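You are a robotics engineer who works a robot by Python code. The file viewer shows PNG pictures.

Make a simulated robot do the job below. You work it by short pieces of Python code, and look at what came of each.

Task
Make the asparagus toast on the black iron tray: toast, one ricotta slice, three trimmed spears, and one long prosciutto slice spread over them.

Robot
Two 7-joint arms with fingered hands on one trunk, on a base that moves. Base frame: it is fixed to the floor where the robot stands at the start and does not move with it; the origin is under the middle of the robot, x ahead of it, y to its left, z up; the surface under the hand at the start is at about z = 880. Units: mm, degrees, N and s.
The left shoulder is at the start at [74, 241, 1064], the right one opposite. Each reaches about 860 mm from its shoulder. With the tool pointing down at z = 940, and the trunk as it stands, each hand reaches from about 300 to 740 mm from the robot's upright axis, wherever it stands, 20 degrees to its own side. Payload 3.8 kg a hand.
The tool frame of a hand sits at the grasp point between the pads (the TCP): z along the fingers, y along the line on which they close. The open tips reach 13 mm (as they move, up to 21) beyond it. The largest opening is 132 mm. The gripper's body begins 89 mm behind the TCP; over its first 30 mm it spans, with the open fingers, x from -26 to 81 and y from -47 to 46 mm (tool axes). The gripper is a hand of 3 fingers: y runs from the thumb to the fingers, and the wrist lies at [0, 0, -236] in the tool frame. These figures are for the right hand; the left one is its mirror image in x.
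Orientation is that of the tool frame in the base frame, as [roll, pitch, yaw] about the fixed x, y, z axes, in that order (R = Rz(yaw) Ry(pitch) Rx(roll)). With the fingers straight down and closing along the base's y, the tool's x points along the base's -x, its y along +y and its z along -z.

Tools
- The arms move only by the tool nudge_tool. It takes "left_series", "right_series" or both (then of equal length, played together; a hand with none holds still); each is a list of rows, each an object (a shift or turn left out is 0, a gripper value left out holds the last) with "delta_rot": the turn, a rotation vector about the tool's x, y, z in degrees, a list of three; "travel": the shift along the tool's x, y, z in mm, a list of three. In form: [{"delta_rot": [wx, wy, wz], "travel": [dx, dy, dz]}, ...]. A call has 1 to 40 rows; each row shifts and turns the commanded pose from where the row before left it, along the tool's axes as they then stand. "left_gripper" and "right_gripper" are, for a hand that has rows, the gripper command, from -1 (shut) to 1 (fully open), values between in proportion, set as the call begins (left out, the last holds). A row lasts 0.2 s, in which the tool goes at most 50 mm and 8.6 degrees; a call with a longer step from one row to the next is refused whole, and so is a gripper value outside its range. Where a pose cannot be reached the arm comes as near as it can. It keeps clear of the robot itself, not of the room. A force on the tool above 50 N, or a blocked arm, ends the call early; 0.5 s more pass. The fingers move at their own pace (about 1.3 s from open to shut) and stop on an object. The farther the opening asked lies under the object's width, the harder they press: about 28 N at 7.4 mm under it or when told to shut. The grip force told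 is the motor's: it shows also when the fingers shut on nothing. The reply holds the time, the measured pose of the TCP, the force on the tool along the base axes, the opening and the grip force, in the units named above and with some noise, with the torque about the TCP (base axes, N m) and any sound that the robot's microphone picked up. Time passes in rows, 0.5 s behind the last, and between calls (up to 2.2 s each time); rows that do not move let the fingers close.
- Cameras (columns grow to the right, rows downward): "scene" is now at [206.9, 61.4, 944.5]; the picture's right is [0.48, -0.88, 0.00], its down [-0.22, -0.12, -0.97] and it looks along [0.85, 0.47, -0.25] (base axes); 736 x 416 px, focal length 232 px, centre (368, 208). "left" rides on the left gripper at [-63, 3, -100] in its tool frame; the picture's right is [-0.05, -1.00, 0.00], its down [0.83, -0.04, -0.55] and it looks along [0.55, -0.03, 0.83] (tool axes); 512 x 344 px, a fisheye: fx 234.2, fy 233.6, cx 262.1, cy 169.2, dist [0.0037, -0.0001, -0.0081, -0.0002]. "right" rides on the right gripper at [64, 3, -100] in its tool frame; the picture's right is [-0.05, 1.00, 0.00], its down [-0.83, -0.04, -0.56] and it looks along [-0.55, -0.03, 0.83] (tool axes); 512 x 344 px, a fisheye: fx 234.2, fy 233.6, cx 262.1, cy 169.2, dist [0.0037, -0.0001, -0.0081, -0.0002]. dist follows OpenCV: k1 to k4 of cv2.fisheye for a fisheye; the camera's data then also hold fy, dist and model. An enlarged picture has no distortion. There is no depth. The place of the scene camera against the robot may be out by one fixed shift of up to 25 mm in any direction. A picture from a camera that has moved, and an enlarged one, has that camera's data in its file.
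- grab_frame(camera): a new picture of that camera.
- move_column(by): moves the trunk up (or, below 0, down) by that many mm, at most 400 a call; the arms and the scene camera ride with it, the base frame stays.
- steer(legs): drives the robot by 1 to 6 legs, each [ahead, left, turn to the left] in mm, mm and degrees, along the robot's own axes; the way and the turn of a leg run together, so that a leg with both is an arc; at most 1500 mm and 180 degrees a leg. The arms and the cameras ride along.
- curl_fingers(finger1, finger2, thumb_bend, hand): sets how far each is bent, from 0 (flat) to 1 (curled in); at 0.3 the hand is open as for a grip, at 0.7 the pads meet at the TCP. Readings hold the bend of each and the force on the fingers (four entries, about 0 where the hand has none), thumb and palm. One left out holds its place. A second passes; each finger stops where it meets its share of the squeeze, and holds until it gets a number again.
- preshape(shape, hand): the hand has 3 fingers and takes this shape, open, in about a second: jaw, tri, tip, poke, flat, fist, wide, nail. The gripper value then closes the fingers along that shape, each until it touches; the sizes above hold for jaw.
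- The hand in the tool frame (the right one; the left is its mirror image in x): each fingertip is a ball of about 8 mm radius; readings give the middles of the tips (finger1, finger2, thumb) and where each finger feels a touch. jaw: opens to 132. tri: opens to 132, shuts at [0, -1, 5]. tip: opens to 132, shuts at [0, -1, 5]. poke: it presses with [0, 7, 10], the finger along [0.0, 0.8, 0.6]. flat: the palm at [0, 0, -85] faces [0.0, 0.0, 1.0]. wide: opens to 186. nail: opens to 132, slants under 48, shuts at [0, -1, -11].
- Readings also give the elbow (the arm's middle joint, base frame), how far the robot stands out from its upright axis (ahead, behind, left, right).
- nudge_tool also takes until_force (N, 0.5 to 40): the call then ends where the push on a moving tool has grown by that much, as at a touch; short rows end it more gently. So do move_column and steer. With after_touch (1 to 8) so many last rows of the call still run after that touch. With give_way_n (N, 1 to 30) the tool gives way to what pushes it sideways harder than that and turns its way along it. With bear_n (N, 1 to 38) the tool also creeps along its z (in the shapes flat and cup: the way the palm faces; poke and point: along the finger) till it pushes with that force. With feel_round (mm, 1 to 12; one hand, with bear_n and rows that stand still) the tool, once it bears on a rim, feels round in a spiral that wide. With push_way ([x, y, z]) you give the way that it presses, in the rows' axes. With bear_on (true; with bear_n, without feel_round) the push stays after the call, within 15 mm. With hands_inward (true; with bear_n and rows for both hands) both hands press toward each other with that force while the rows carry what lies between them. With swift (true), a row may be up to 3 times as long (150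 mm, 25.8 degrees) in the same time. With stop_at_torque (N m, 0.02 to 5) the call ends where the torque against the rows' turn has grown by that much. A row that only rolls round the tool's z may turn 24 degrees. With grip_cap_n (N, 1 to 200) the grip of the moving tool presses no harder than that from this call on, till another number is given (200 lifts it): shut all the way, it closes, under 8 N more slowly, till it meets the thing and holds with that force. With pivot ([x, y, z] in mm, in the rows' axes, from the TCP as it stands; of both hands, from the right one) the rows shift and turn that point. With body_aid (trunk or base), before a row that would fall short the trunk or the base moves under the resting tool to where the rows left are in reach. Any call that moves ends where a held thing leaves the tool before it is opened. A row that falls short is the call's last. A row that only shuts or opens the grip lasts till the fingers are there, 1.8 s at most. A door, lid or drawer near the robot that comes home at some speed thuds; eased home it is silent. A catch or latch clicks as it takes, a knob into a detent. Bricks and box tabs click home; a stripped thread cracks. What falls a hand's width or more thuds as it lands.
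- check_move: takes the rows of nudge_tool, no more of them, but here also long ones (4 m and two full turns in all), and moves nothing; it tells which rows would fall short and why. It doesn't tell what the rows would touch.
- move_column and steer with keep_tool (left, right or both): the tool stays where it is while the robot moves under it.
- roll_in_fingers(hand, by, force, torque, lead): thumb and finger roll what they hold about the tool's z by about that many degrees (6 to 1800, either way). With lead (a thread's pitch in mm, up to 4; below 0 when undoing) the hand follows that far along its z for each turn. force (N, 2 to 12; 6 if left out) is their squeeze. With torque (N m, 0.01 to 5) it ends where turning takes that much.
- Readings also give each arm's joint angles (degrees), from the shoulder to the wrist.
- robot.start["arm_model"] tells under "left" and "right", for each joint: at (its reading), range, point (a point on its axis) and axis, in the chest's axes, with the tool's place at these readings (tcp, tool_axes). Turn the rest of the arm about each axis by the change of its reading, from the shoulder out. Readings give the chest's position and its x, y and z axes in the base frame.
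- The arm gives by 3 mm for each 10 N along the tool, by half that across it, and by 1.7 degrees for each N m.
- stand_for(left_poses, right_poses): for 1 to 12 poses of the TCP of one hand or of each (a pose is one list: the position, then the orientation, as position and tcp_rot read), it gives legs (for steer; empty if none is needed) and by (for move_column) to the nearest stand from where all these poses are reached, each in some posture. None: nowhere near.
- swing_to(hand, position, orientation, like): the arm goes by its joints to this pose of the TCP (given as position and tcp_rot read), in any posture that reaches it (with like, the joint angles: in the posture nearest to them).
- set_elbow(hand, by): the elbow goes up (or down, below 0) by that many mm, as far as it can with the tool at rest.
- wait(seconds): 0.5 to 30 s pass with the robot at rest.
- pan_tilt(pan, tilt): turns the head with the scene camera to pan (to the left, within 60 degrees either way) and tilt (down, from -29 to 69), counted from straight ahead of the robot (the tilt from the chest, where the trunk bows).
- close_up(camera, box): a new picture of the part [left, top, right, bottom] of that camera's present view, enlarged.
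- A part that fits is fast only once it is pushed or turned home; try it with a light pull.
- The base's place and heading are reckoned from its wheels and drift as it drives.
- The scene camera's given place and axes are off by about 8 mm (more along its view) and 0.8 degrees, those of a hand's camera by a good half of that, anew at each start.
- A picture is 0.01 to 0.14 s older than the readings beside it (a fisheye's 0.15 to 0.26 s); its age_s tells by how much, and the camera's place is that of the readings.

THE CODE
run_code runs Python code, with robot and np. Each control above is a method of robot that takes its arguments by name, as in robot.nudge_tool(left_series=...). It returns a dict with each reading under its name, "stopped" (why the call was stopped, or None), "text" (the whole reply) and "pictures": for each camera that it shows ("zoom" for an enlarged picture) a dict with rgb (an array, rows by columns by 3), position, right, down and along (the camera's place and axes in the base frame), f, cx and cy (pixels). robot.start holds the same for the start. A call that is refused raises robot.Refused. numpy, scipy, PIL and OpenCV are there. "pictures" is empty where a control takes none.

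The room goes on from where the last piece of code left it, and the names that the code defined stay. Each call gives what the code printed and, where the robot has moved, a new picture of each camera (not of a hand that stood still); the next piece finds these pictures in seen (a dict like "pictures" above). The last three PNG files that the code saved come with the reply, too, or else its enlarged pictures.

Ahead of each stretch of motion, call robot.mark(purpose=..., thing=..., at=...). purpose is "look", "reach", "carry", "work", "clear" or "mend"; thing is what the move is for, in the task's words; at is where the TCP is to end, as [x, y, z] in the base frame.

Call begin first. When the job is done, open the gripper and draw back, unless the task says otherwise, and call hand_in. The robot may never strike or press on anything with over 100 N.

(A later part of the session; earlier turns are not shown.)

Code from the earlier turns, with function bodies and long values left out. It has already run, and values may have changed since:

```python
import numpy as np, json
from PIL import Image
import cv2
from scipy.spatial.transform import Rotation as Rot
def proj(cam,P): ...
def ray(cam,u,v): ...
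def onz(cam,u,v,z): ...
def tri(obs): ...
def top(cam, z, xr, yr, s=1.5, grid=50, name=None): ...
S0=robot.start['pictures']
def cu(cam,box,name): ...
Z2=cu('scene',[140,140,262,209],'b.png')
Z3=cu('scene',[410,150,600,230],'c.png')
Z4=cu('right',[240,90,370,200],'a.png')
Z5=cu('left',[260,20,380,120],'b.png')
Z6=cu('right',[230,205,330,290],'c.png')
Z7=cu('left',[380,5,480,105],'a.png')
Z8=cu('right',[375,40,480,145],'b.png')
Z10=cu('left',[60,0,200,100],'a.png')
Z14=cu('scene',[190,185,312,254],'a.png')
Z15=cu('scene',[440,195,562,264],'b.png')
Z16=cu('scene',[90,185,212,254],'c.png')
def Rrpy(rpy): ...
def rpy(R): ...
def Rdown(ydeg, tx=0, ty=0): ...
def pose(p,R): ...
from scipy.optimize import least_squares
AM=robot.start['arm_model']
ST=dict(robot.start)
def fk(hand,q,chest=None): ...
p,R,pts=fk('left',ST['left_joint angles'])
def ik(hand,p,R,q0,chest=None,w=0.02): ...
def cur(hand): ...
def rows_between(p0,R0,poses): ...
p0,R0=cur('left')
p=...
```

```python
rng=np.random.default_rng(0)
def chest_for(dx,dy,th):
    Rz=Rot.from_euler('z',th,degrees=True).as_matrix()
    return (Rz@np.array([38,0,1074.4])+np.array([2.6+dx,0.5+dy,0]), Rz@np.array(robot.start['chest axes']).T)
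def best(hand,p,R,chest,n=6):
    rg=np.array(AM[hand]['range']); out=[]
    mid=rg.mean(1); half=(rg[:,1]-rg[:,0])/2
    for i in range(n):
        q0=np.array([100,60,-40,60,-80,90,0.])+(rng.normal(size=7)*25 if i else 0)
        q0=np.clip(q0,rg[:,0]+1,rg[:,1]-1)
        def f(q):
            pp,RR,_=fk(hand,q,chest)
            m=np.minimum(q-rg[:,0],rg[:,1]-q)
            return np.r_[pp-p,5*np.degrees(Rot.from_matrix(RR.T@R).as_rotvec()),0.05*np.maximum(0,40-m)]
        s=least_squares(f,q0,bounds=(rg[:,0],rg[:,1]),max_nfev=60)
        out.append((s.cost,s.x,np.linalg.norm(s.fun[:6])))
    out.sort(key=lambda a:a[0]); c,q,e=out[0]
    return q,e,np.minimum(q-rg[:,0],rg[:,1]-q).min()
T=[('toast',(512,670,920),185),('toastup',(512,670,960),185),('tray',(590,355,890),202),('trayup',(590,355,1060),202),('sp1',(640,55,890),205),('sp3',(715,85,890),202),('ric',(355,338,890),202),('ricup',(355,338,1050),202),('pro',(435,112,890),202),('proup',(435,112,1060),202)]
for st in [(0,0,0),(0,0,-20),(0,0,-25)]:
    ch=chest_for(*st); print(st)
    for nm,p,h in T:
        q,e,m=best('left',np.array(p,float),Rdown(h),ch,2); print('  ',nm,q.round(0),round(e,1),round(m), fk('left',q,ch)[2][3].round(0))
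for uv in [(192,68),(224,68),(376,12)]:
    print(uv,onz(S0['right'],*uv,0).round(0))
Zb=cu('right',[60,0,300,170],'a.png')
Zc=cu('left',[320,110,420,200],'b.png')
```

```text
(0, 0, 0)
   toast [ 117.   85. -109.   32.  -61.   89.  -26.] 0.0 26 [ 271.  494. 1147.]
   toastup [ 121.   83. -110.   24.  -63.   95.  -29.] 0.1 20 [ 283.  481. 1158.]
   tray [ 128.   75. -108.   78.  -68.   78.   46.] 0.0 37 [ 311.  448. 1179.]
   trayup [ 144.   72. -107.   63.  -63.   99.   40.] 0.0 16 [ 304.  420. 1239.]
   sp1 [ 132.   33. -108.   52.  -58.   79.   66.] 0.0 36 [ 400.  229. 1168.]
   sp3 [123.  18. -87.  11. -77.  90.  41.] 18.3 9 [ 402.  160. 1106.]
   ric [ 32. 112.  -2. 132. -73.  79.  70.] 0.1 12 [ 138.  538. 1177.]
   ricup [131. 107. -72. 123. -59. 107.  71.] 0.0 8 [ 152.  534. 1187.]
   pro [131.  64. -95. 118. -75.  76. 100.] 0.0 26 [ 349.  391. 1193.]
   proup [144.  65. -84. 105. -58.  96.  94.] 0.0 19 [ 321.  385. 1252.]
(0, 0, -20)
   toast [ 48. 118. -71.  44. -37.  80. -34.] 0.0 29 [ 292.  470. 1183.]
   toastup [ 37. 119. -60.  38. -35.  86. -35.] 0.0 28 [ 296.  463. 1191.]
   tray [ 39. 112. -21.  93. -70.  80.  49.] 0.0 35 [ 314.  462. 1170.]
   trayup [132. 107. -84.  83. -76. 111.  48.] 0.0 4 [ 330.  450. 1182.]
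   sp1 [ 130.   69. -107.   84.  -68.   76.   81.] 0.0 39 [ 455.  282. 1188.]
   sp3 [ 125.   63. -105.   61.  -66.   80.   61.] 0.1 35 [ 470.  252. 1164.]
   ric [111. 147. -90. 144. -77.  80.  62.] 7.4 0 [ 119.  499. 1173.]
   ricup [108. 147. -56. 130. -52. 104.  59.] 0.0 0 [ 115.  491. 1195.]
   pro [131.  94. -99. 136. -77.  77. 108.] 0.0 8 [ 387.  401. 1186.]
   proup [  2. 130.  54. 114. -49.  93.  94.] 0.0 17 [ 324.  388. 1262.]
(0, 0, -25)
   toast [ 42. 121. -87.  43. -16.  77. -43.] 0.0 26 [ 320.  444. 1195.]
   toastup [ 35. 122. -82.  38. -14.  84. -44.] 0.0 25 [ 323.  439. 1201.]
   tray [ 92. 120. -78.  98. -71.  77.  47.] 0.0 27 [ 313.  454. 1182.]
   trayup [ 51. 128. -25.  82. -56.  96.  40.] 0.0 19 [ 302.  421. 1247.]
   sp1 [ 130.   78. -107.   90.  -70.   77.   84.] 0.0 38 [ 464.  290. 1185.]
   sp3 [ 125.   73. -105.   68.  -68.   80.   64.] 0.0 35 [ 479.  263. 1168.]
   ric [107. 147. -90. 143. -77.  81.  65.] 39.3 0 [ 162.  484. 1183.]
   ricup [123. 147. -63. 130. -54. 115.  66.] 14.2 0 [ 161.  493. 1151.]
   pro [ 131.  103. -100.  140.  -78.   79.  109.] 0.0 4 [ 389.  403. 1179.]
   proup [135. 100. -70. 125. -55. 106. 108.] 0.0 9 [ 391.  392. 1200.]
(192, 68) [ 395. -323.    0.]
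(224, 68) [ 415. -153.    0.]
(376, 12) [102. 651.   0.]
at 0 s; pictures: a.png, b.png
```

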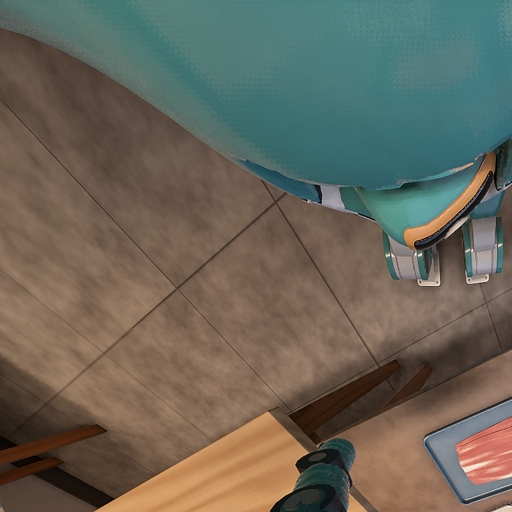

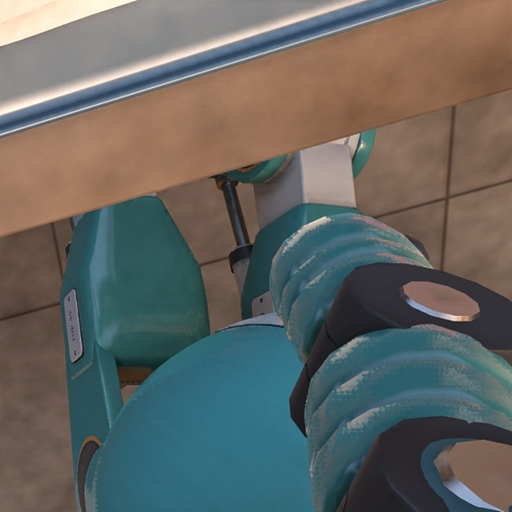

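```python
from scipy.spatial.transform import Slerp
def upd(r):
    for k,v in r.items():
        if k not in('pictures','text'): ST[k]=v
    return r
def show(r,hand='left'):
    print('t',r.get('t'),'stopped',r['stopped'])
    for k in ('position','tcp_rot','ft_force','moment','gripper_width','finger_force','finger forces','fingertips','joint angles'):
        print('  ',k,r.get(hand+'_'+k))
    extra=[l for l in r['text'].split('\n') if not l.startswith(('left_','right_','t:','trunk travel','stands out','chest ','head pan','robot x'))]
    print('  ',extra)
def path(p0,R0,wps,v=35,w=7.5,blend=25,ease=True):
    # wps: list of (p,R); smooth corners, returns list of poses
    P=[np.array(p0,float)]+[np.array(p,float) for p,_ in wps]; Rs=[R0]+[R for _,R in wps]
    seg=[max(np.linalg.norm(P[i+1]-P[i])/v, np.degrees(Rot.from_matrix(Rs[i].T@Rs[i+1]).magnitude())/w,1e-3) for i in range(len(wps))]
    T=np.r_[0,np.cumsum(seg)]; sl=Slerp(T,Rot.from_matrix(np.array(Rs))); P=np.array(P)
    def pos(t):
        for i in range(1,len(T)-1):
            la=np.linalg.norm(P[i]-P[i-1]); lb=np.linalg.norm(P[i+1]-P[i])
            if min(la,lb)<1e-6: continue
            b=min(blend,la/2,lb/2); ta=seg[i-1]*b/la; tb=seg[i]*b/lb
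            if b>0 and T[i]-ta<=t<=T[i]+tb:
                s=(t-T[i]+ta)/(ta+tb); A=P[i]+(P[i-1]-P[i])*b/la; B=P[i]+(P[i+1]-P[i])*b/lb
                return (1-s)**2*A+2*s*(1-s)*P[i]+s*s*B
        return np.array([np.interp(t,T,P[:,k]) for k in range(3)])
    n=int(np.ceil(T[-1]+(1.2 if ease else 0)))
    wts=np.ones(n)
    if ease and n>=4: wts[0]=0.5; wts[-1]=0.35; wts[-2]=0.8
    ts=np.minimum(np.cumsum(wts)/wts.sum()*T[-1],T[-1])
    return [(pos(t),sl(t).as_matrix()) for t in ts]
def plan(hand,wps,**k):
    p0,R0=cur(hand); return rows_between(p0,R0,path(p0,R0,wps,**k))
def chk(hand,wps,**k):
    rows=plan(hand,wps,**k); r=robot.check_move(**{hand+'_series':rows}); print(len(rows),r['text']); return r
def go(hand,wps,grip=None,extra={},hold=0,quiet=False,**k):
    rows=plan(hand,wps,**k)+[{'travel':[0,0,0]}]*hold
    a={hand+'_series':rows}; a.update(extra)
    if grip is not None: a[hand+'_gripper']=grip
    r=upd(robot.nudge_tool(**a))
    if not quiet: show(r,hand)
    return r
r=chk('left',[((505,625,1000),Rdown(185)),((512,660,960),Rdown(185)),((512,670,915),Rdown(185))])
r=chk('left',[((505,625,1000),Rdown(185)),((512,660,960),Rdown(185)),((512,670,915),Rdown(185)),((512,660,960),Rdown(185)),((590,355,950),Rdown(202)),((590,355,890),Rdown(202))],v=45)
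print(r.keys())
```

```text
17 left hand would fall short: row 14, 15 (row 14: joint 2 at its end (1 is at the shoulder); short by 9.0 mm and 1.0 degrees; another posture of the arm reaches the last pose; with body_aid the robot looks for a place from which the rows are in reach)
left fingertips at the last pose, as now bent (base frame): [[438.0, 674.0, 909.0], [440.0, 651.0, 909.0], [588.0, 675.0, 910.0]]
26 left hand would fall short: row 14, 15 (row 14: joint 2 at its end (1 is at the shoulder); short by 10.0 mm and 1.0 degrees; another posture of the arm reaches the last pose; with body_aid the robot looks for a place from which the rows are in reach)
left fingertips at the last pose, as now bent (base frame): [[517.0, 337.0, 885.0], [526.0, 315.0, 885.0], [660.0, 382.0, 886.0]]
dict_keys(['stopped', 'text', 'left hand would fall short', 'left fingertips at the last pose, as now bent (base frame)', 'pictures'])
at 0 s; pictures: scene
```

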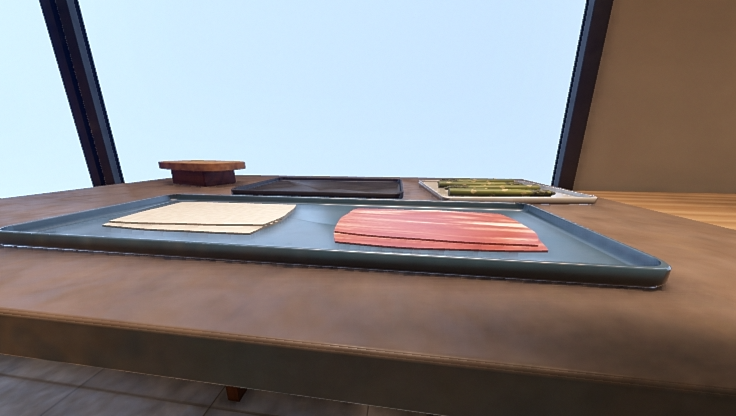

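```python
pg=np.array([505,622,1000.])
qs=np.array(ST['left_joint angles'])
for like in ([110,90,-85,35,-80,100,-26],[90,92,-60,35,-80,100,-26],[120,85,-100,35,-65,100,-26]):
    q,e,er=ik('left',pg,Rdown(185),np.array(like,float)); print(q.round(0),e,er)
    for s in np.linspace(0,1,6):
        p,R,pts=fk('left',qs+(q-qs)*s); print('   ',p.round(0),R[:,2].round(2),pts[3].round(0))
```

```text
[118.  92. -82.  48. -81. 103. -12.] 0.0047690985401944025 0.0007650894255977396
    [ 352.  449. 1204.] [ 0. -0. -1.] [  91.  467. 1295.]
    [ 361.  532. 1168.] [ 0.1  -0.11 -0.99] [  86.  506. 1250.]
    [ 383.  589. 1109.] [ 0.13 -0.19 -0.97] [ 104.  532. 1206.]
    [ 418.  615. 1048.] [ 0.1  -0.21 -0.97] [ 142.  540. 1173.]
    [ 461.  621. 1006.] [ 0.05 -0.15 -0.99] [ 190.  532. 1158.]
    [ 505.  622. 1000.] [-0. -0. -1.] [ 237.  509. 1167.]
[104.  91. -59.  48. -91. 108. -12.] 0.002659115383285391 0.0005067364762693868
    [ 352.  449. 1204.] [ 0. -0. -1.] [  91.  467. 1295.]
    [ 364.  530. 1175.] [ 0.1  -0.08 -0.99] [  90.  505. 1252.]
    [ 385.  588. 1123.] [ 0.13 -0.13 -0.98] [ 109.  530. 1208.]
    [ 417.  619. 1066.] [ 0.11 -0.15 -0.98] [ 145.  540. 1172.]
    [ 459.  627. 1020.] [ 0.06 -0.11 -0.99] [ 192.  533. 1150.]
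    [ 505.  622. 1000.] [ 0. -0. -1.] [ 242.  512. 1147.]
[ 128.   92. -100.   48.  -75.   99.  -13.] 0.0058090910721585 0.0010461504475053622
    [ 352.  449. 1204.] [ 0. -0. -1.] [  91.  467. 1295.]
    [ 360.  535. 1162.] [ 0.1  -0.14 -0.98] [  83.  508. 1248.]
    [ 383.  588. 1096.] [ 0.13 -0.23 -0.96] [ 103.  533. 1202.]
    [ 421.  609. 1031.] [ 0.1  -0.26 -0.96] [ 143.  541. 1171.]
    [464. 614. 993.] [ 0.04 -0.18 -0.98] [ 191.  530. 1163.]
    [ 505.  622. 1000.] [-0. -0. -1.] [ 235.  505. 1181.]
at 0 s; pictures: none, as the robot has not moved
```

```python
robot.mark(purpose='reach',thing='toast',at=[512,670,920])
r=upd(robot.swing_to(hand='left',position=[505,622,1000],orientation=[float(a) for a in rpy(Rdown(185))],like=[118,92,-82,48,-81,103,-12]))
show(r)
```

```text
t 3.1 stopped None
   position [503.9, 623.0, 1000.9]
   tcp_rot [-180.0, -0.1, -84.9]
   ft_force [0.1, 0.3, 0.2]
   moment [0.03, -0.01, -0.05]
   gripper_width 131.9
   finger_force 0.0
   finger forces [0.0, 0.0, 0.0, 0.0, 0.0, 0.1]
   fingertips [[-12.4, 74.2, 4.5], [11.7, 73.8, 4.6], [-0.1, -74.7, 4.1]]
   joint angles [116.3, 92.6, -79.2, 48.3, -82.5, 103.4, -11.9]
   []
at 3 s; pictures: scene, left
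```

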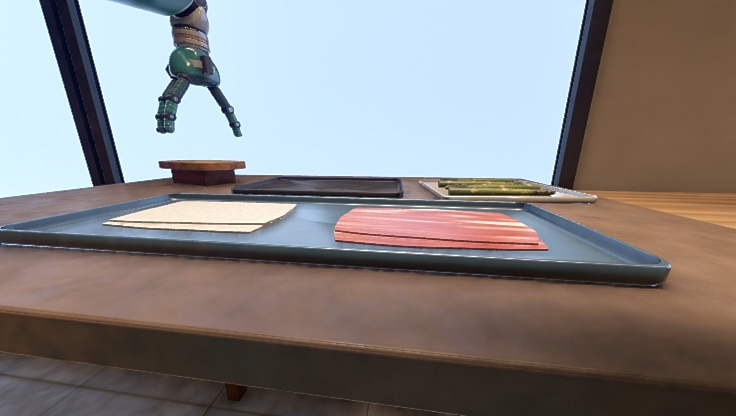

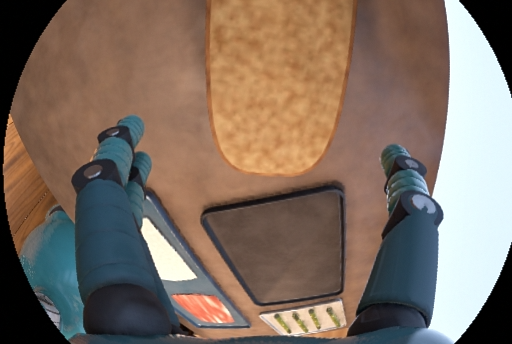

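```python
L1=seen['left']; SC1=seen['scene']; P1=cur('left')
Y1=cu('left',[150,0,400,200],'a.png')
Y2=cu('left',[120,170,360,344],'b.png')
Y3=cu('scene',[130,80,290,200],'c.png')
for z in (Y1,Y2,Y3): print(z['f'],z['cx'],z['cy'],z['position'])
print(ST['chest position'],ST['robot x, y, heading'])
```

```text
339.4 221.2 409.1 [ 497.2  684.4 1098.8]
346.7 316.2 60.2 [ 497.2  684.4 1098.8]
805.6 915.7 443.7 [206.6  61.4 943.4]
[41.2, 0.0, 1072.9] [2.6, 0.5, 0.1]
at 3 s; pictures: a.png, b.png, c.png
```

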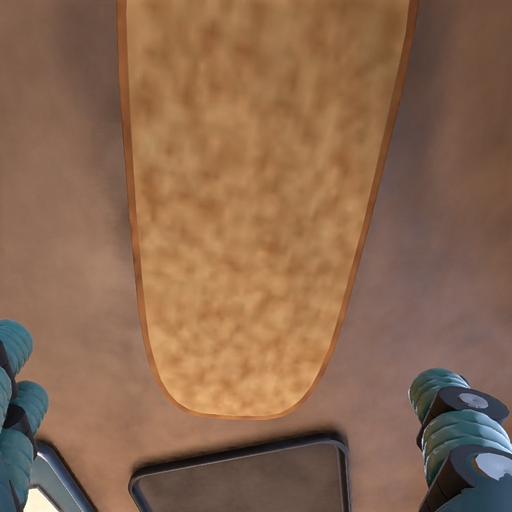

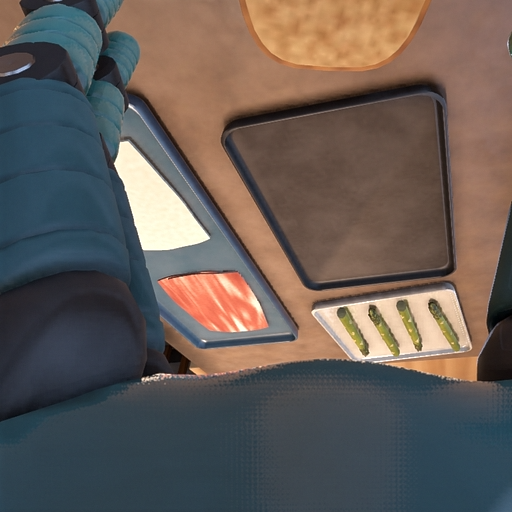

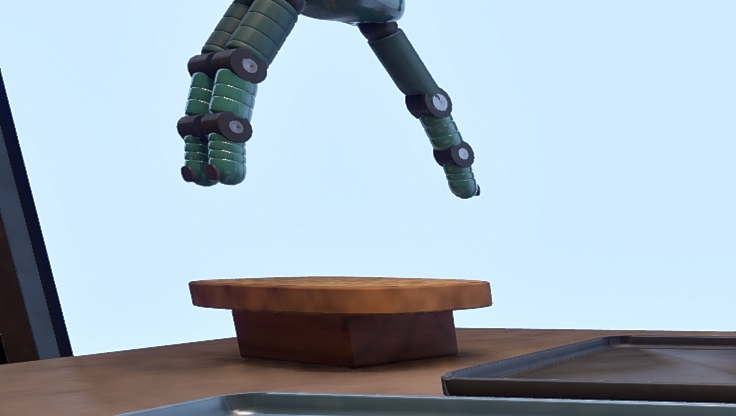

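```python
def match(camA,camB,z,xr,yr,pts,s=3,w=14,sr=14):
    A=cv2.cvtColor(top(camA,z,xr,yr,s,grid=0),cv2.COLOR_RGB2GRAY).astype(np.float32)
    B=cv2.cvtColor(top(camB,z,xr,yr,s,grid=0),cv2.COLOR_RGB2GRAY).astype(np.float32)
    hp=lambda I: cv2.GaussianBlur(I,(0,0),1.5)-cv2.GaussianBlur(I,(0,0),12)
    A=hp(A);B=hp(B); out=[]
    for x,y in pts:
        r=int((xr[1]-x)*s); c=int((yr[1]-y)*s); W=w*s; S_=sr*s
        T_=A[r-W:r+W+1,c-W:c+W+1]; I=B[r-W-S_:r+W+S_+1,c-W-S_:c+W+S_+1]
        m=cv2.matchTemplate(I,T_,cv2.TM_CCOEFF_NORMED); _,mx,_,loc=cv2.minMaxLoc(m)
        x0=xr[1]-r/s; y0=yr[1]-c/s
        x1=x0-(loc[1]-S_)/s; y1=y0-(loc[0]-S_)/s
        out.append((mx,proj(camA,[x0,y0,z]),proj(camB,[x1,y1,z]),(round(x1-x0,1),round(y1-y0,1))))
    return out
mm=match(Z10,Y1,920,(400,650),(520,820),[(490,600),(535,600),(490,640),(535,640),(490,680),(535,680)])
for m in mm: print(round(m[0],2),m[3])
OBS={
 'ric_fl':[('L',Z5,46,271),('R',Z8,284,364),('L',Y2,130,140),('S',Z16,556,104)],
 'ric_fr':[('L',Z5,387,125),('L',Y2,210,237),('S',Z14,640,120)],
 'ric_nrt':[('L',Z5,408,316),('R',Z8,39,361),('S',Z14,443,237)],
 'ric_nrb':[('L',Z5,402,351),('R',Z8,39,337),('S',Z14,361,289)],
 'ric_nlb':[('L',Z5,101,445),('R',Z8,299,236),('S',Z16,74,240)],
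 'ric_nlt':[('R',Z8,299,246),('S',Z16,118,215)],
 'pro_fl':[('R',Z4,436,324),('L',Z7,122,376),('L',Y2,239,273)],
 'pro_fr':[('R',Z4,110,417),('L',Z7,286,329),('L',Y2,268,326),('S',Z15,358,114)],
 'pro_nrb':[('R',Z4,33,265),('L',Z7,256,425),('S',Z15,653,334),('L',Y2,208,330)],
 'pro_nrt':[('R',Z4,46,273),('S',Z15,594,300)],
 'pro_nlb':[('R',Z4,384,114),('L',Z7,117,472),('L',Y2,158,281)],
 'sp1butt':[('R',Z6,368,110),('L',Z7,295,170),('S',Z3,151,216),('L',Y2,342,312)],
}
for i,m in enumerate(mm):
    if m[0]>0.6: OBS['toast%d'%i]=[('L',Z10,*m[1]),('L',Y1,*m[2])]
pL,RL=P1
KNOWN=[('S',Y3,461,184,pL+RL@np.array([-0.1,-74.7,4.1])),('S',Y3,231,170,pL+RL@np.array([11.7,73.8,4.6])),('S',Y3,203,172,pL+RL@np.array([-12.4,74.2,4.5]))]
def corr(cam,x):
    Rc=np.stack([cam['right'],cam['down'],cam['along']],1)
    c=dict(cam); c['position']=cam['position']+Rc@x[:3]
    R2=Rc@Rot.from_rotvec(x[3:6],degrees=True).as_matrix()
    c['right'],c['down'],c['along']=R2.T
    return c
CAL={}
def bundle(verbose=True):
    names=list(OBS); X0=np.array([tri([o[1:] for o in OBS[n]])[0] for n in names])
    idx={'L':0,'R':6,'S':12}
    sig=np.array([3,3,5,.4,.4,.4]*2+[15,15,15,.7,.7,.7])
    def f(x):
        res=[x[:18]/sig]
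        for i,n in enumerate(names):
            for k,c,u,v in OBS[n]:
                cc=corr(c,x[idx[k]:idx[k]+6]); P=x[18+3*i:21+3*i]
                d=P-cc['position']; dist=np.linalg.norm(d)
                res.append(np.cross(d,ray(cc,u,v))/np.hypot(0.7,dist*np.hypot(1.0/c['f'],0.0015)))
        for k,c,u,v,P in KNOWN:
            cc=corr(c,x[idx[k]:idx[k]+6]); res.append(np.cross(P-cc['position'],ray(cc,u,v))/1.5)
        return np.concatenate(res)
    s=least_squares(f,np.r_[np.zeros(18),X0.ravel()],loss='soft_l1')
    for k in idx: CAL[k]=s.x[idx[k]:idx[k]+6]; print(k,CAL[k].round(2))
    PT={n:s.x[18+3*i:21+3*i] for i,n in enumerate(names)}
    if verbose:
        for n in names: print(n,PT[n].round(1),[round(float(np.linalg.norm(np.cross(PT[n]-corr(c,CAL[k])['position'],ray(corr(c,CAL[k]),u,v)))),1) for k,c,u,v in OBS[n]])
    print('cost',s.cost)
    return PT
PT=bundle()
cL=lambda c: corr(c,CAL['L']); cR=lambda c: corr(c,CAL['R']); cS=lambda c: corr(c,CAL['S'])
print(proj(cL(Y1),pL+RL@np.array([-0.1,-74.7,4.1])),proj(Y1,pL+RL@np.array([-0.1,-74.7,4.1])))
```

```text
0.97 (-2.0, -2.7)
0.98 (-0.3, -2.3)
0.96 (-2.0, -1.0)
0.98 (-0.3, -1.0)
0.98 (-2.0, 0.3)
0.96 (0.0, 0.7)
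L [-3.7   4.27  1.58  0.1  -0.37  0.31]
R [ 0.18  4.14 -2.11 -0.38  0.13  0.09]
S [  3.37 -15.17   1.53   0.24  -0.29  -0.07]
ric_fl [362.1 434.8 888.9] [0.3, 0.4, 1.4, 0.7]
ric_fr [427.  287.6 888.7] [0.2, 0.6, 0.1]
ric_nrt [350.1 252.  889.4] [0.4, 0.4, 0.3]
ric_nrb [333.1 248.4 886.8] [0.3, 0.2, 0.1]
ric_nlb [277.3 398.  886.8] [0.1, 0.6, 0.1]
ric_nlt [283.1 398.9 889.3] [0.3, 0.1]
pro_fl [459.  211.6 887.8] [0.3, 1.1, 1.5]
pro_fr [505.5  54.  889. ] [0.2, 0.2, 0.4, 0.1]
pro_nrb [416.7  21.7 887.1] [0.3, 1.7, 0.2, 2.1]
pro_nrt [420.5  27.5 888.7] [0.1, 0.1]
pro_nlb [355.7 171.5 886.7] [0.3, 0.4, 0.9]
sp1butt [604.4 127.  891.9] [0.3, 1.2, 0.2, 0.5]
toast0 [484.6 599.  934. ] [0.2, 0.1]
toast1 [528.  598.8 933.5] [0.5, 0.1]
toast2 [484.9 637.7 934.1] [0.2, 0.0]
toast3 [528.2 637.4 934.1] [0.5, 0.1]
toast4 [485.2 676.  934.8] [0.1, 0.0]
toast5 [528.7 676.  934.4] [0.2, 0.0]
cost 7.873286740055354
[440.4543903  389.77506219] [424.30727209 402.61117104]
at 3 s; pictures: none, as the robot has not moved
```

```python
im=top(cL(Z10),933.5,(400,650),(520,820),3,grid=0)
hsv=cv2.cvtColor(im,cv2.COLOR_RGB2HSV)
m=((hsv[...,1]>105)&(hsv[...,2]>135)).astype(np.uint8)
m=cv2.morphologyEx(m,cv2.MORPH_OPEN,np.ones((5,5)))
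c=max(cv2.findContours(m,cv2.RETR_EXTERNAL,cv2.CHAIN_APPROX_NONE)[0],key=cv2.contourArea)
M=cv2.moments(c); cx,cy=M['m10']/M['m00'],M['m01']/M['m00']
ang=0.5*np.degrees(np.arctan2(2*M['mu11'],M['mu20']-M['mu02']))
print('centre',650-cy/3,820-cx/3,'ang',ang,[np.array(cv2.minAreaRect(c)[1])/3,cv2.minAreaRect(c)[2]])
im=top(cL(Z10),933.5,(400,650),(520,820),3,grid=25); cv2.drawContours(im,[c],-1,(0,0,255),1); Image.fromarray(im).save('a.png')
top(cL(Y2),893,(400,780),(130,570),2,grid=50,name='b.png')
top(cL(Y1),933.5,(400,650),(520,820),3,grid=25,name='c.png')
cs=cS(Z2)
for nm,(u,v) in dict(top_corner=(385,138),bot_corner=(385,187),block_foot=(398,281)).items():
    d=ray(cs,u,v); print(nm,[ (cs['position']+d*t).round(1) for t in (580,600,620)])
```

```text
centre 507.3702981697455 666.5611925408593 ang -5.0097074761953895 [array([103.59659831, 212.8883667 ]), 84.73760986328125]
top_corner [array([468.8, 580.9, 933.5]), array([477.6, 598.9, 932.6]), array([486.5, 616.8, 931.7])]
bot_corner [array([466.4, 581.1, 917.4]), array([475.1, 599. , 916. ]), array([483.8, 617. , 914.6])]
block_foot [array([464.3, 578.7, 886.1]), array([472.9, 596.5, 883.6]), array([481.6, 614.4, 881.1])]
at 3 s; pictures: a.png, b.png, c.png
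```

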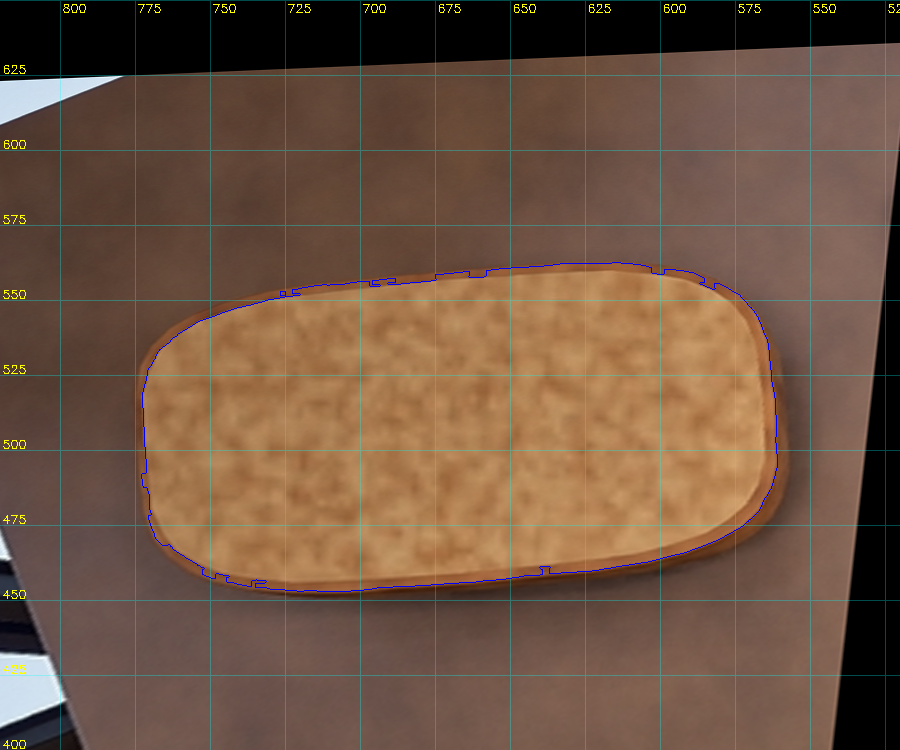

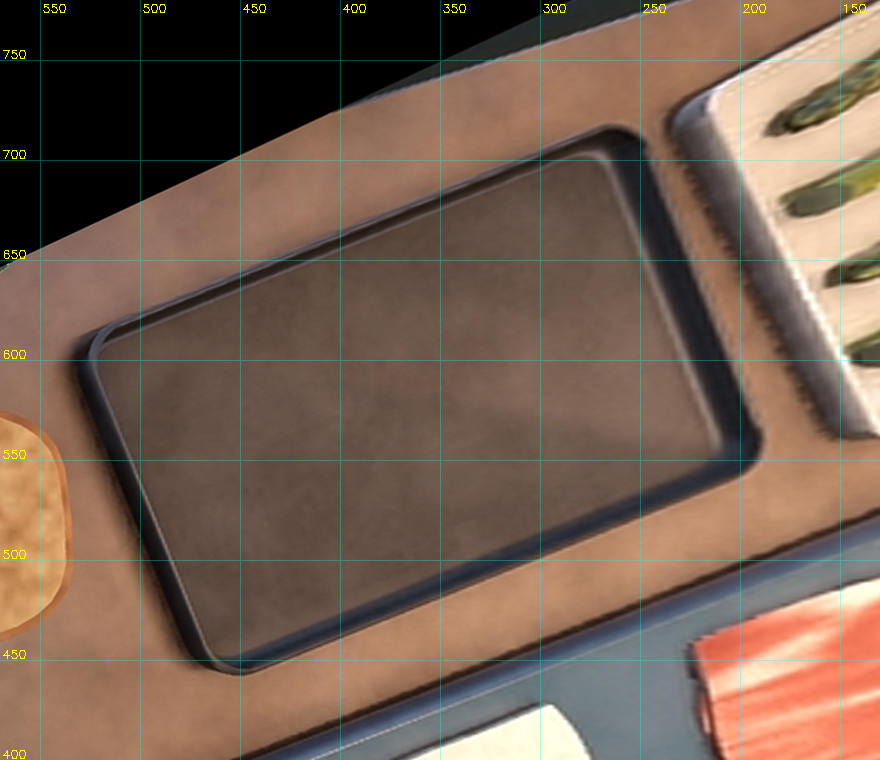

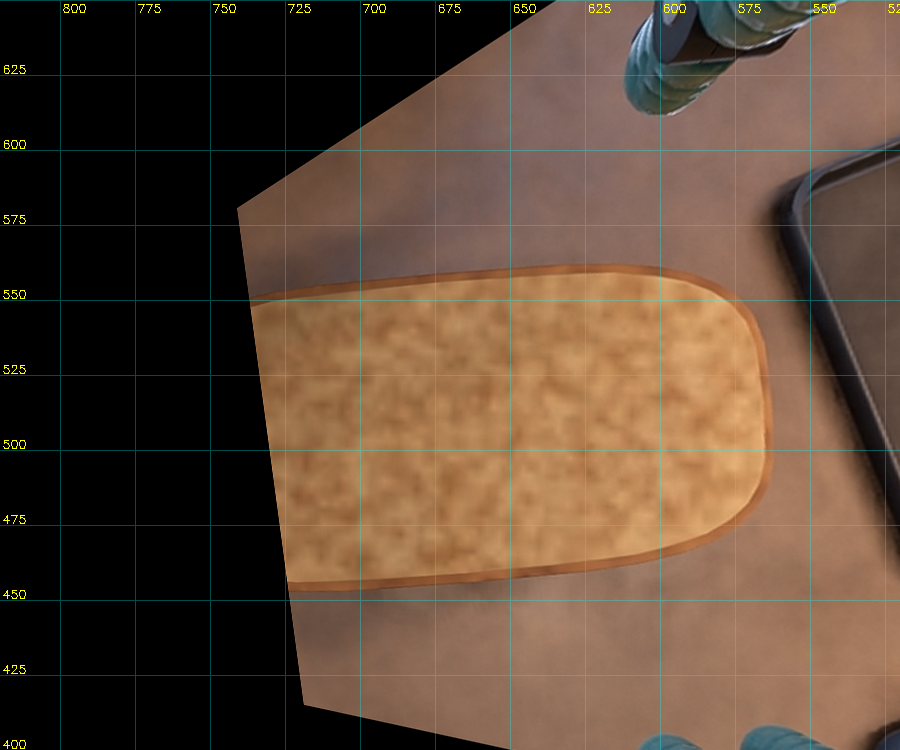

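```python
wp=[((507.5,660,968),Rdown(185)),((507.3,667.5,936),Rdown(185))]
r=chk('left',wp,v=22,blend=18)
if 'every row' in r['text']:
    go('left',wp,v=22,blend=18,grip=0.92)
    r=upd(robot.nudge_tool(left_series=[{'travel':[0,0,0]}]*3,left_gripper=0.2,grip_cap_n=8)); show(r)
    Y=cu('scene',[130,110,290,200],'a.png')
```

```text
5 every row is in reach
left fingertips at the last pose, as now bent (base frame): [[434.0, 672.0, 930.0], [436.0, 648.0, 930.0], [583.0, 673.0, 931.0]]
t 4.5 stopped None
   position [507.8, 666.3, 935.9]
   tcp_rot [-179.9, -0.1, -84.9]
   ft_force [0.0, 0.2, 0.4]
   moment [0.0, -0.02, -0.01]
   gripper_width 125.3
   finger_force 0.0
   finger forces [0.0, 0.1, 0.0, 0.0, 0.1, 0.0]
   fingertips [[-12.0, 70.7, 5.0], [11.5, 70.2, 4.9], [0.1, -72.0, 4.4]]
   joint angles [106.9, 87.9, -79.6, 35.1, -79.5, 96.0, -22.5]
   ["left joints allow a turn about the tool's z of: [150.0, -190.0]"]
t 6.2 stopped None
   position [507.7, 666.5, 935.5]
   tcp_rot [-179.9, -0.1, -84.9]
   ft_force [-0.5, 0.0, -0.3]
   moment [-0.01, 0.03, -0.03]
   gripper_width 93.6
   finger_force 7.8
   finger forces [3.0, 3.0, 0.0, 0.0, 6.1, 0.0]
   fingertips [[-12.0, 52.7, 5.2], [11.6, 52.3, 5.5], [-0.6, -57.6, 5.2]]
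   joint angles [106.8, 88.0, -79.6, 35.2, -79.5, 95.9, -22.4]
   ["left joints allow a turn about the tool's z of: [150.0, -190.0]"]
at 6 s; pictures: scene, left, a.png
```

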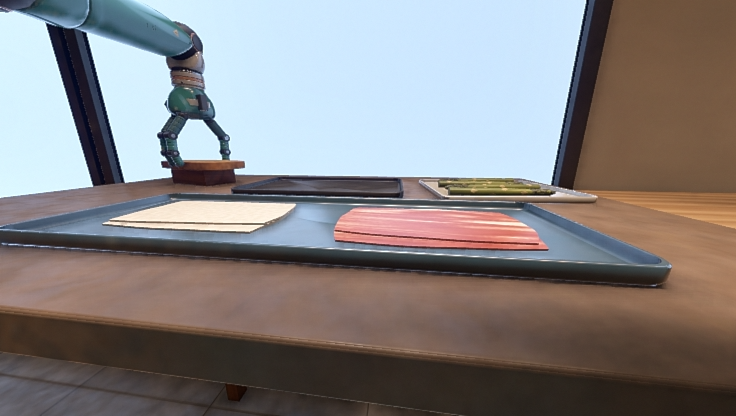

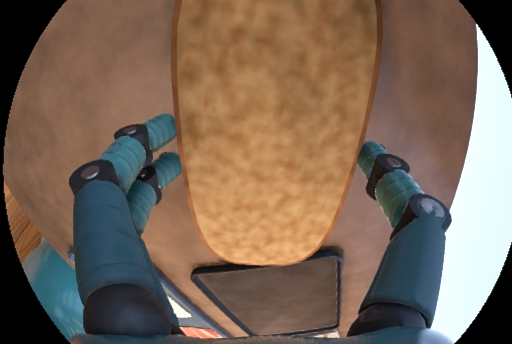

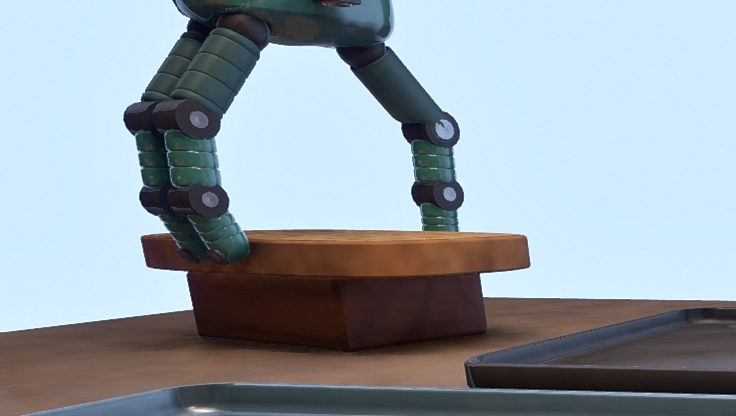

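```python
Ya=cu('scene',[150,135,250,191],'a.png')
Yb=cu('left',[130,95,230,195],'b.png')
Yc=cu('left',[320,105,420,205],'c.png')
p,R=cur('left')
for t in ST['left_fingertips']:
    P=p+R@np.array(t); print(P.round(1),proj(cS(Ya),P).round(),proj(cL(Yb),P).round(),proj(cL(Yc),P).round())
print(Yb['f'],Yc['f'])
```

```text
[454.2 673.8 930.2] [171. 208.] [217. 181.] [-617.  146.]
[456.6 650.3 929.9] [221. 211.] [259. 356.] [-580.  305.]
[565.  672.2 930.4] [556. 192.] [1149.  305.] [228. 259.]
985.8 894.5
at 6 s; pictures: a.png, b.png, c.png
```

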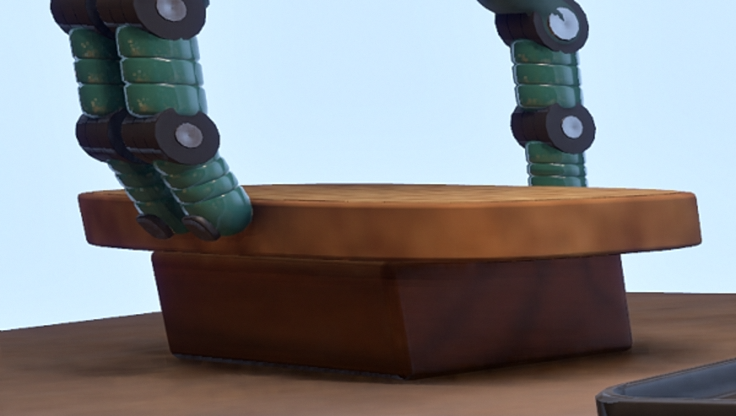

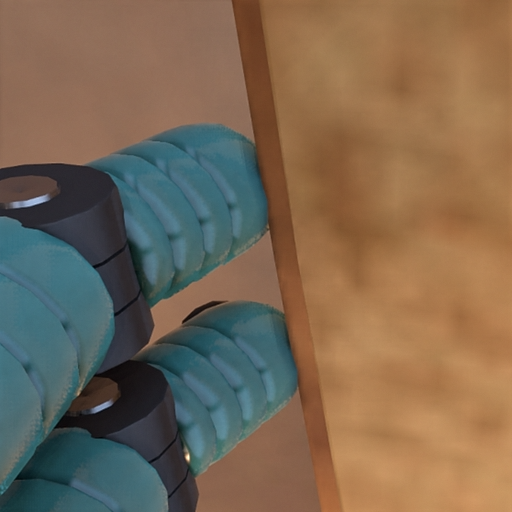

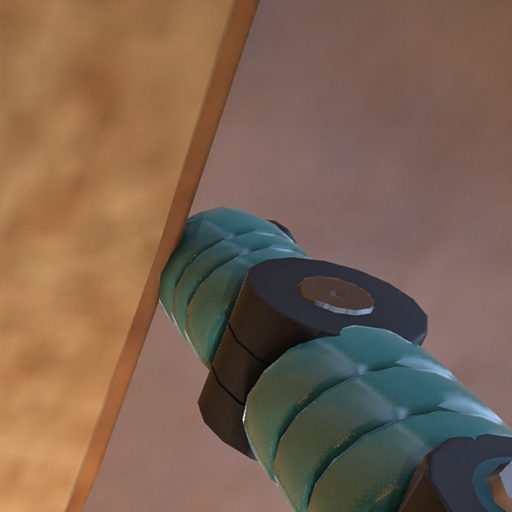

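```python
Y4=cu('left',[150,20,400,270],'a.png')
mm2=match(cL(Y1),cL(Y4),933.5,(400,650),(520,820),[(485,600),(530,600),(485,640),(530,640),(485,680),(530,680)])
for m in mm2: print(round(m[0],2),m[3])
for i,m in enumerate(mm2):
    if m[0]>0.6: OBS['toastb%d'%i]=[('L',Y1,*m[1]),('L',Y4,*m[2])]
mm3=match(cL(Z10),cL(Y4),933.5,(400,650),(520,820),[(490,610),(525,610),(490,680),(525,680)])
for i,m in enumerate(mm3):
    print(round(m[0],2),m[3])
    if m[0]>0.6: OBS['toastc%d'%i]=[('L',Z10,*m[1]),('L',Y4,*m[2])]
PT=bundle()
top(cL(Y4),933.5,(420,600),(550,750),4,grid=10,name='a.png')
```

```text
0.92 (2.7, 2.7)
0.94 (-1.0, 2.0)
0.93 (2.3, 2.0)
0.95 (-0.7, 1.7)
0.93 (2.3, 1.7)
0.93 (-1.3, 1.3)
0.94 (1.7, 2.0)
0.93 (-1.0, 1.7)
0.94 (1.7, 1.0)
0.9 (-1.3, 0.7)
L [-4.19  4.11  1.17 -0.03 -0.31  0.49]
R [-0.25  3.55 -3.37 -0.4   0.06  0.11]
S [  3.05 -15.73   0.05   0.2   -0.18  -0.15]
ric_fl [361.5 434.4 889.1] [0.5, 0.5, 1.5, 0.6]
ric_fr [426.1 286.8 889.2] [0.2, 0.7, 0.1]
ric_nrt [349.1 251.3 890. ] [0.4, 0.4, 0.3]
ric_nrb [332.1 247.7 887.4] [0.3, 0.2, 0.1]
ric_nlb [276.5 397.5 887. ] [0.2, 0.6, 0.1]
ric_nlt [282.3 398.4 889.6] [0.3, 0.1]
pro_fl [458.  210.7 888.5] [0.3, 1.1, 1.6]
pro_fr [504.2  53.1 890. ] [0.1, 0.3, 0.3, 0.1]
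pro_nrb [415.3  20.9 888.1] [0.3, 1.7, 0.2, 2.1]
pro_nrt [419.2  26.7 889.7] [0.1, 0.1]
pro_nlb [354.6 170.8 887.4] [0.3, 0.4, 0.7]
sp1butt [603.3 125.9 892.9] [0.3, 1.3, 0.1, 1.0]
toast0 [484.4 598.5 933.3] [0.3, 0.1]
toast1 [528.  598.2 932.8] [0.4, 0.1]
toast2 [484.8 637.4 933.1] [0.4, 0.1]
toast3 [528.4 636.9 933. ] [0.4, 0.1]
toast4 [485.2 676.  933.4] [0.3, 0.1]
toast5 [529.1 675.8 932.6] [0.2, 0.0]
toastb0 [485.9 598.1 930. ] [1.3, 0.9]
toastb1 [529.9 598.5 931.1] [0.5, 0.4]
toastb2 [485.9 639.  930. ] [1.2, 0.7]
toastb3 [530.3 639.1 930.8] [0.3, 0.3]
toastb4 [485.9 679.9 929.2] [1.2, 0.7]
toastb5 [530.1 679.8 929.9] [0.7, 0.5]
toastc0 [490.9 609.8 931.8] [0.8, 0.2]
toastc1 [524.3 609.5 932.1] [0.9, 0.2]
toastc2 [491.1 680.1 931.3] [0.8, 0.1]
toastc3 [524.1 679.8 931.7] [1.2, 0.2]
cost 12.811706881049288
at 6 s; pictures: a.png
```

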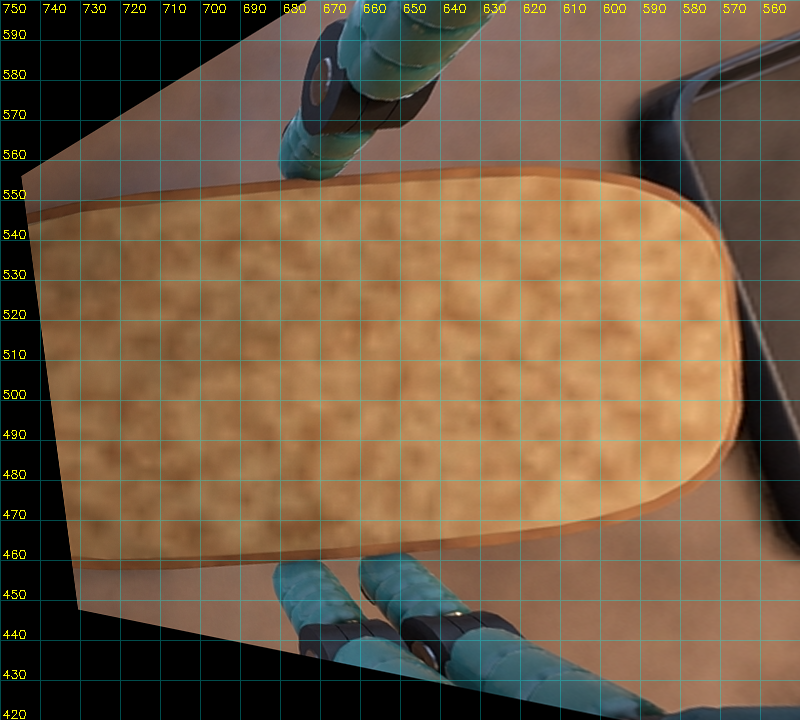

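```python
for k in list(OBS):
    if k.startswith(('toastb','toastc')): del OBS[k]
PT=bundle(False)
robot.mark(purpose='carry',thing='toast',at=[577,357,905])
wp=[((507.5,665,962),Rdown(185)),((545,520,965),Rdown(193)),((577,357,950),Rdown(201.4)),((577,357,925),Rdown(201.4))]
r=chk('left',wp,v=28,blend=20)
if 'every row' in r['text']:
    p0,R0=cur('left')
    poses=[(p0+[0,0,2],R0),(p0+[0,0,7],R0)]
    poses+=path(poses[-1][0],R0,wp,v=28,blend=20)
    r=upd(robot.nudge_tool(left_series=rows_between(p0,R0,poses),grip_cap_n=5)); show(r)
    Y=cu('scene',[220,120,420,232],'a.png')
```

```text
L [-3.7   4.27  1.58  0.1  -0.37  0.31]
R [ 0.18  4.14 -2.11 -0.38  0.13  0.09]
S [  3.37 -15.17   1.53   0.24  -0.29  -0.07]
cost 7.873286740055354
15 every row is in reach
left fingertips at the last pose, as now bent (base frame): [[523.0, 349.0, 919.0], [532.0, 327.0, 918.0], [631.0, 378.0, 918.0]]
t 10.7 stopped None
   position [576.7, 355.1, 924.6]
   tcp_rot [179.9, 0.1, -69.1]
   ft_force [0.5, 0.4, -1.9]
   moment [0.0, 0.0, -0.03]
   gripper_width 86.4
   finger_force 4.7
   finger forces [1.8, 1.8, 0.0, 0.0, 3.6, 0.0]
   fingertips [[-11.8, 49.1, 6.0], [11.1, 48.9, 4.8], [0.0, -55.4, 4.5]]
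   joint angles [113.0, 78.6, -78.2, 80.8, -79.0, 92.1, 48.8]
   ["left joints allow a turn about the tool's z of: [220.0, -120.0]"]
at 11 s; pictures: scene, left, a.png
```

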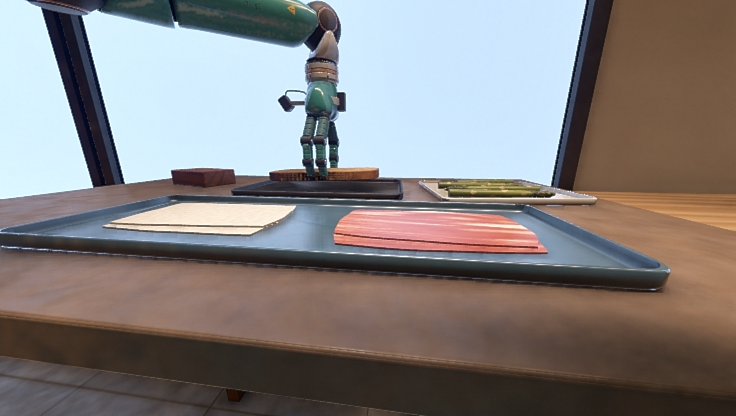

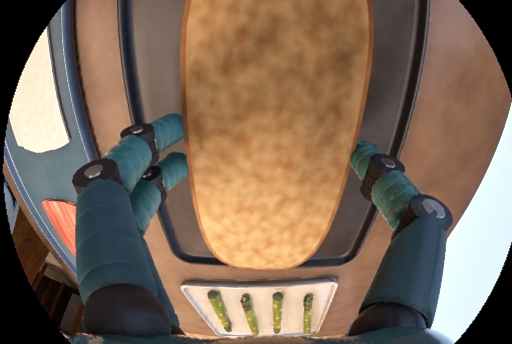

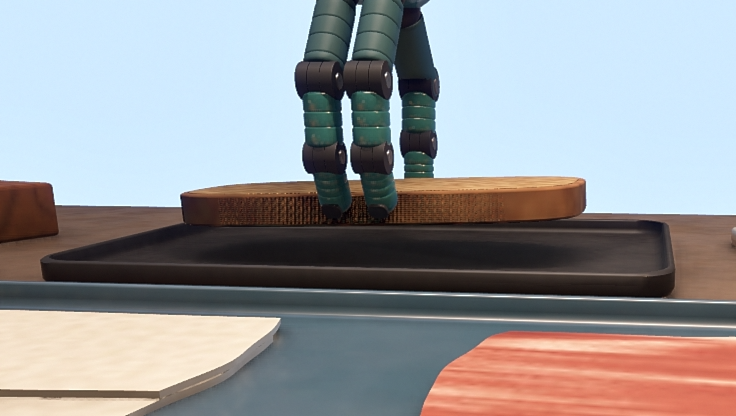

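```python
rows=[{'travel':[0,0,d]} for d in (5,5,5,4,3,2,2)]
r=upd(robot.nudge_tool(left_series=rows,until_force=2.0,grip_cap_n=3.5)); show(r)
robot.mark(purpose='clear',thing='toast',at=[577,355,900])
r=upd(robot.nudge_tool(left_series=[{'travel':[0,0,0]}]*2,left_gripper=0.9)); show(r)
Y=cu('scene',[220,120,420,232],'a.png')
Y5=cu('left',[130,20,400,290],'b.png')
```

```text
t 12.6 stopped stopped in row 7 (left hand): the force on the tool changed by as much as was asked; the commanded pose now lies on the row's line, as far along as the tool got
   position [577.2, 356.3, 903.7]
   tcp_rot [179.9, 0.1, -69.1]
   ft_force [-0.6, -0.3, 0.3]
   moment [-0.01, -0.01, 0.01]
   gripper_width 84.3
   finger_force 3.1
   finger forces [1.6, 1.7, 0.1, 0.0, 3.2, 0.0]
   fingertips [[-11.8, 49.1, 6.0], [11.1, 48.9, 4.8], [0.0, -55.4, 4.5]]
   joint angles [110.7, 78.5, -78.5, 81.5, -79.8, 89.7, 49.1]
   ["left joints allow a turn about the tool's z of: [220.0, -120.0]", "stopped in row 7 (left hand): the force on the tool changed by as much as was asked; the commanded pose now lies on the row's line, as far along as the tool got"]
t 14.7 stopped None
   position [577.0, 356.7, 904.1]
   tcp_rot [179.9, 0.1, -69.1]
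   ft_force [-0.8, 0.7, -0.2]
   moment [-0.03, -0.01, -0.02]
   gripper_width 126.5
   finger_force 0.1
   finger forces [0.0, 0.1, 0.0, 0.1, 0.1, 0.1]
   fingertips [[-11.7, 70.8, 5.5], [12.8, 71.4, 5.2], [-0.3, -72.3, 4.0]]
   joint angles [110.6, 78.5, -78.5, 81.7, -79.8, 89.5, 49.2]
   ["left joints allow a turn about the tool's z of: [220.0, -120.0]"]
at 15 s; pictures: scene, left, a.png, b.png
```

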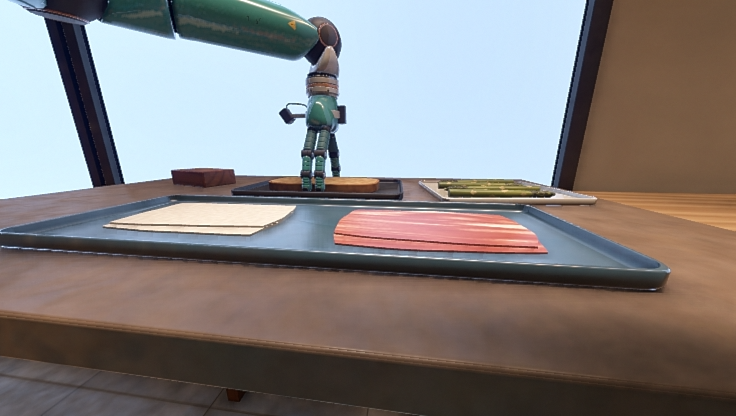

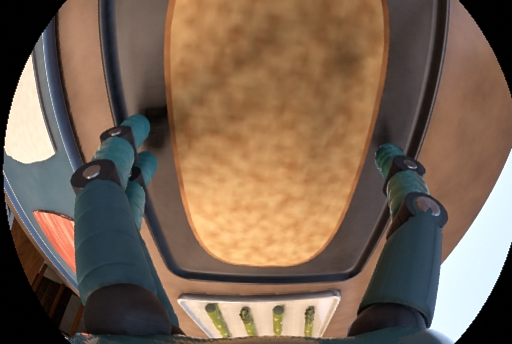

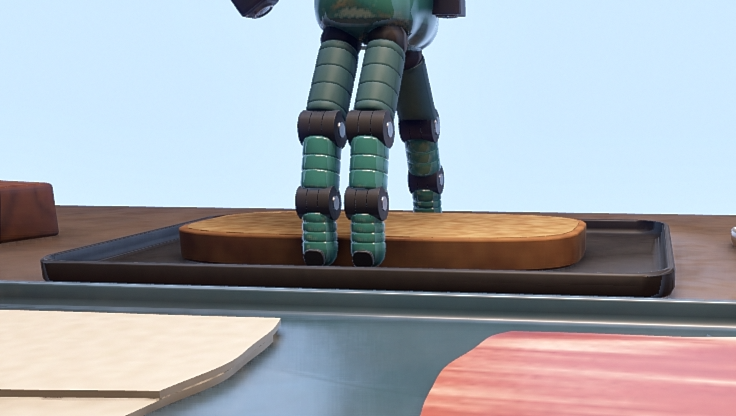

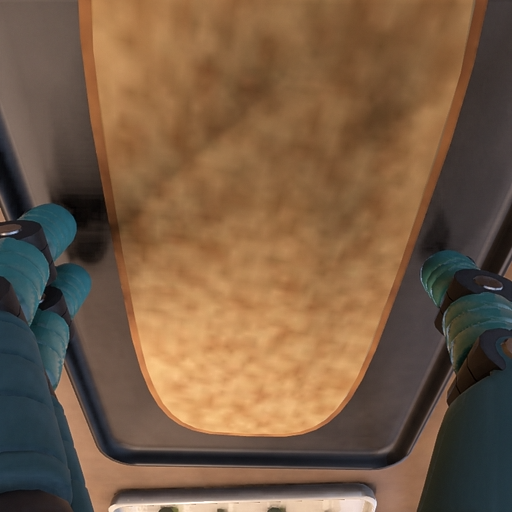

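```python
top(cL(Y5),902,(490,680),(220,470),4,grid=10,name='a.png')
Y6=cu('left',[170,270,350,344],'b.png')
Y7=cu('right',[230,205,330,290],'c.png')
top(cL(Z5),889,(255,455),(225,455),4,grid=10,name='c.png')
```

```text
at 15 s; pictures: a.png, b.png, c.png
```

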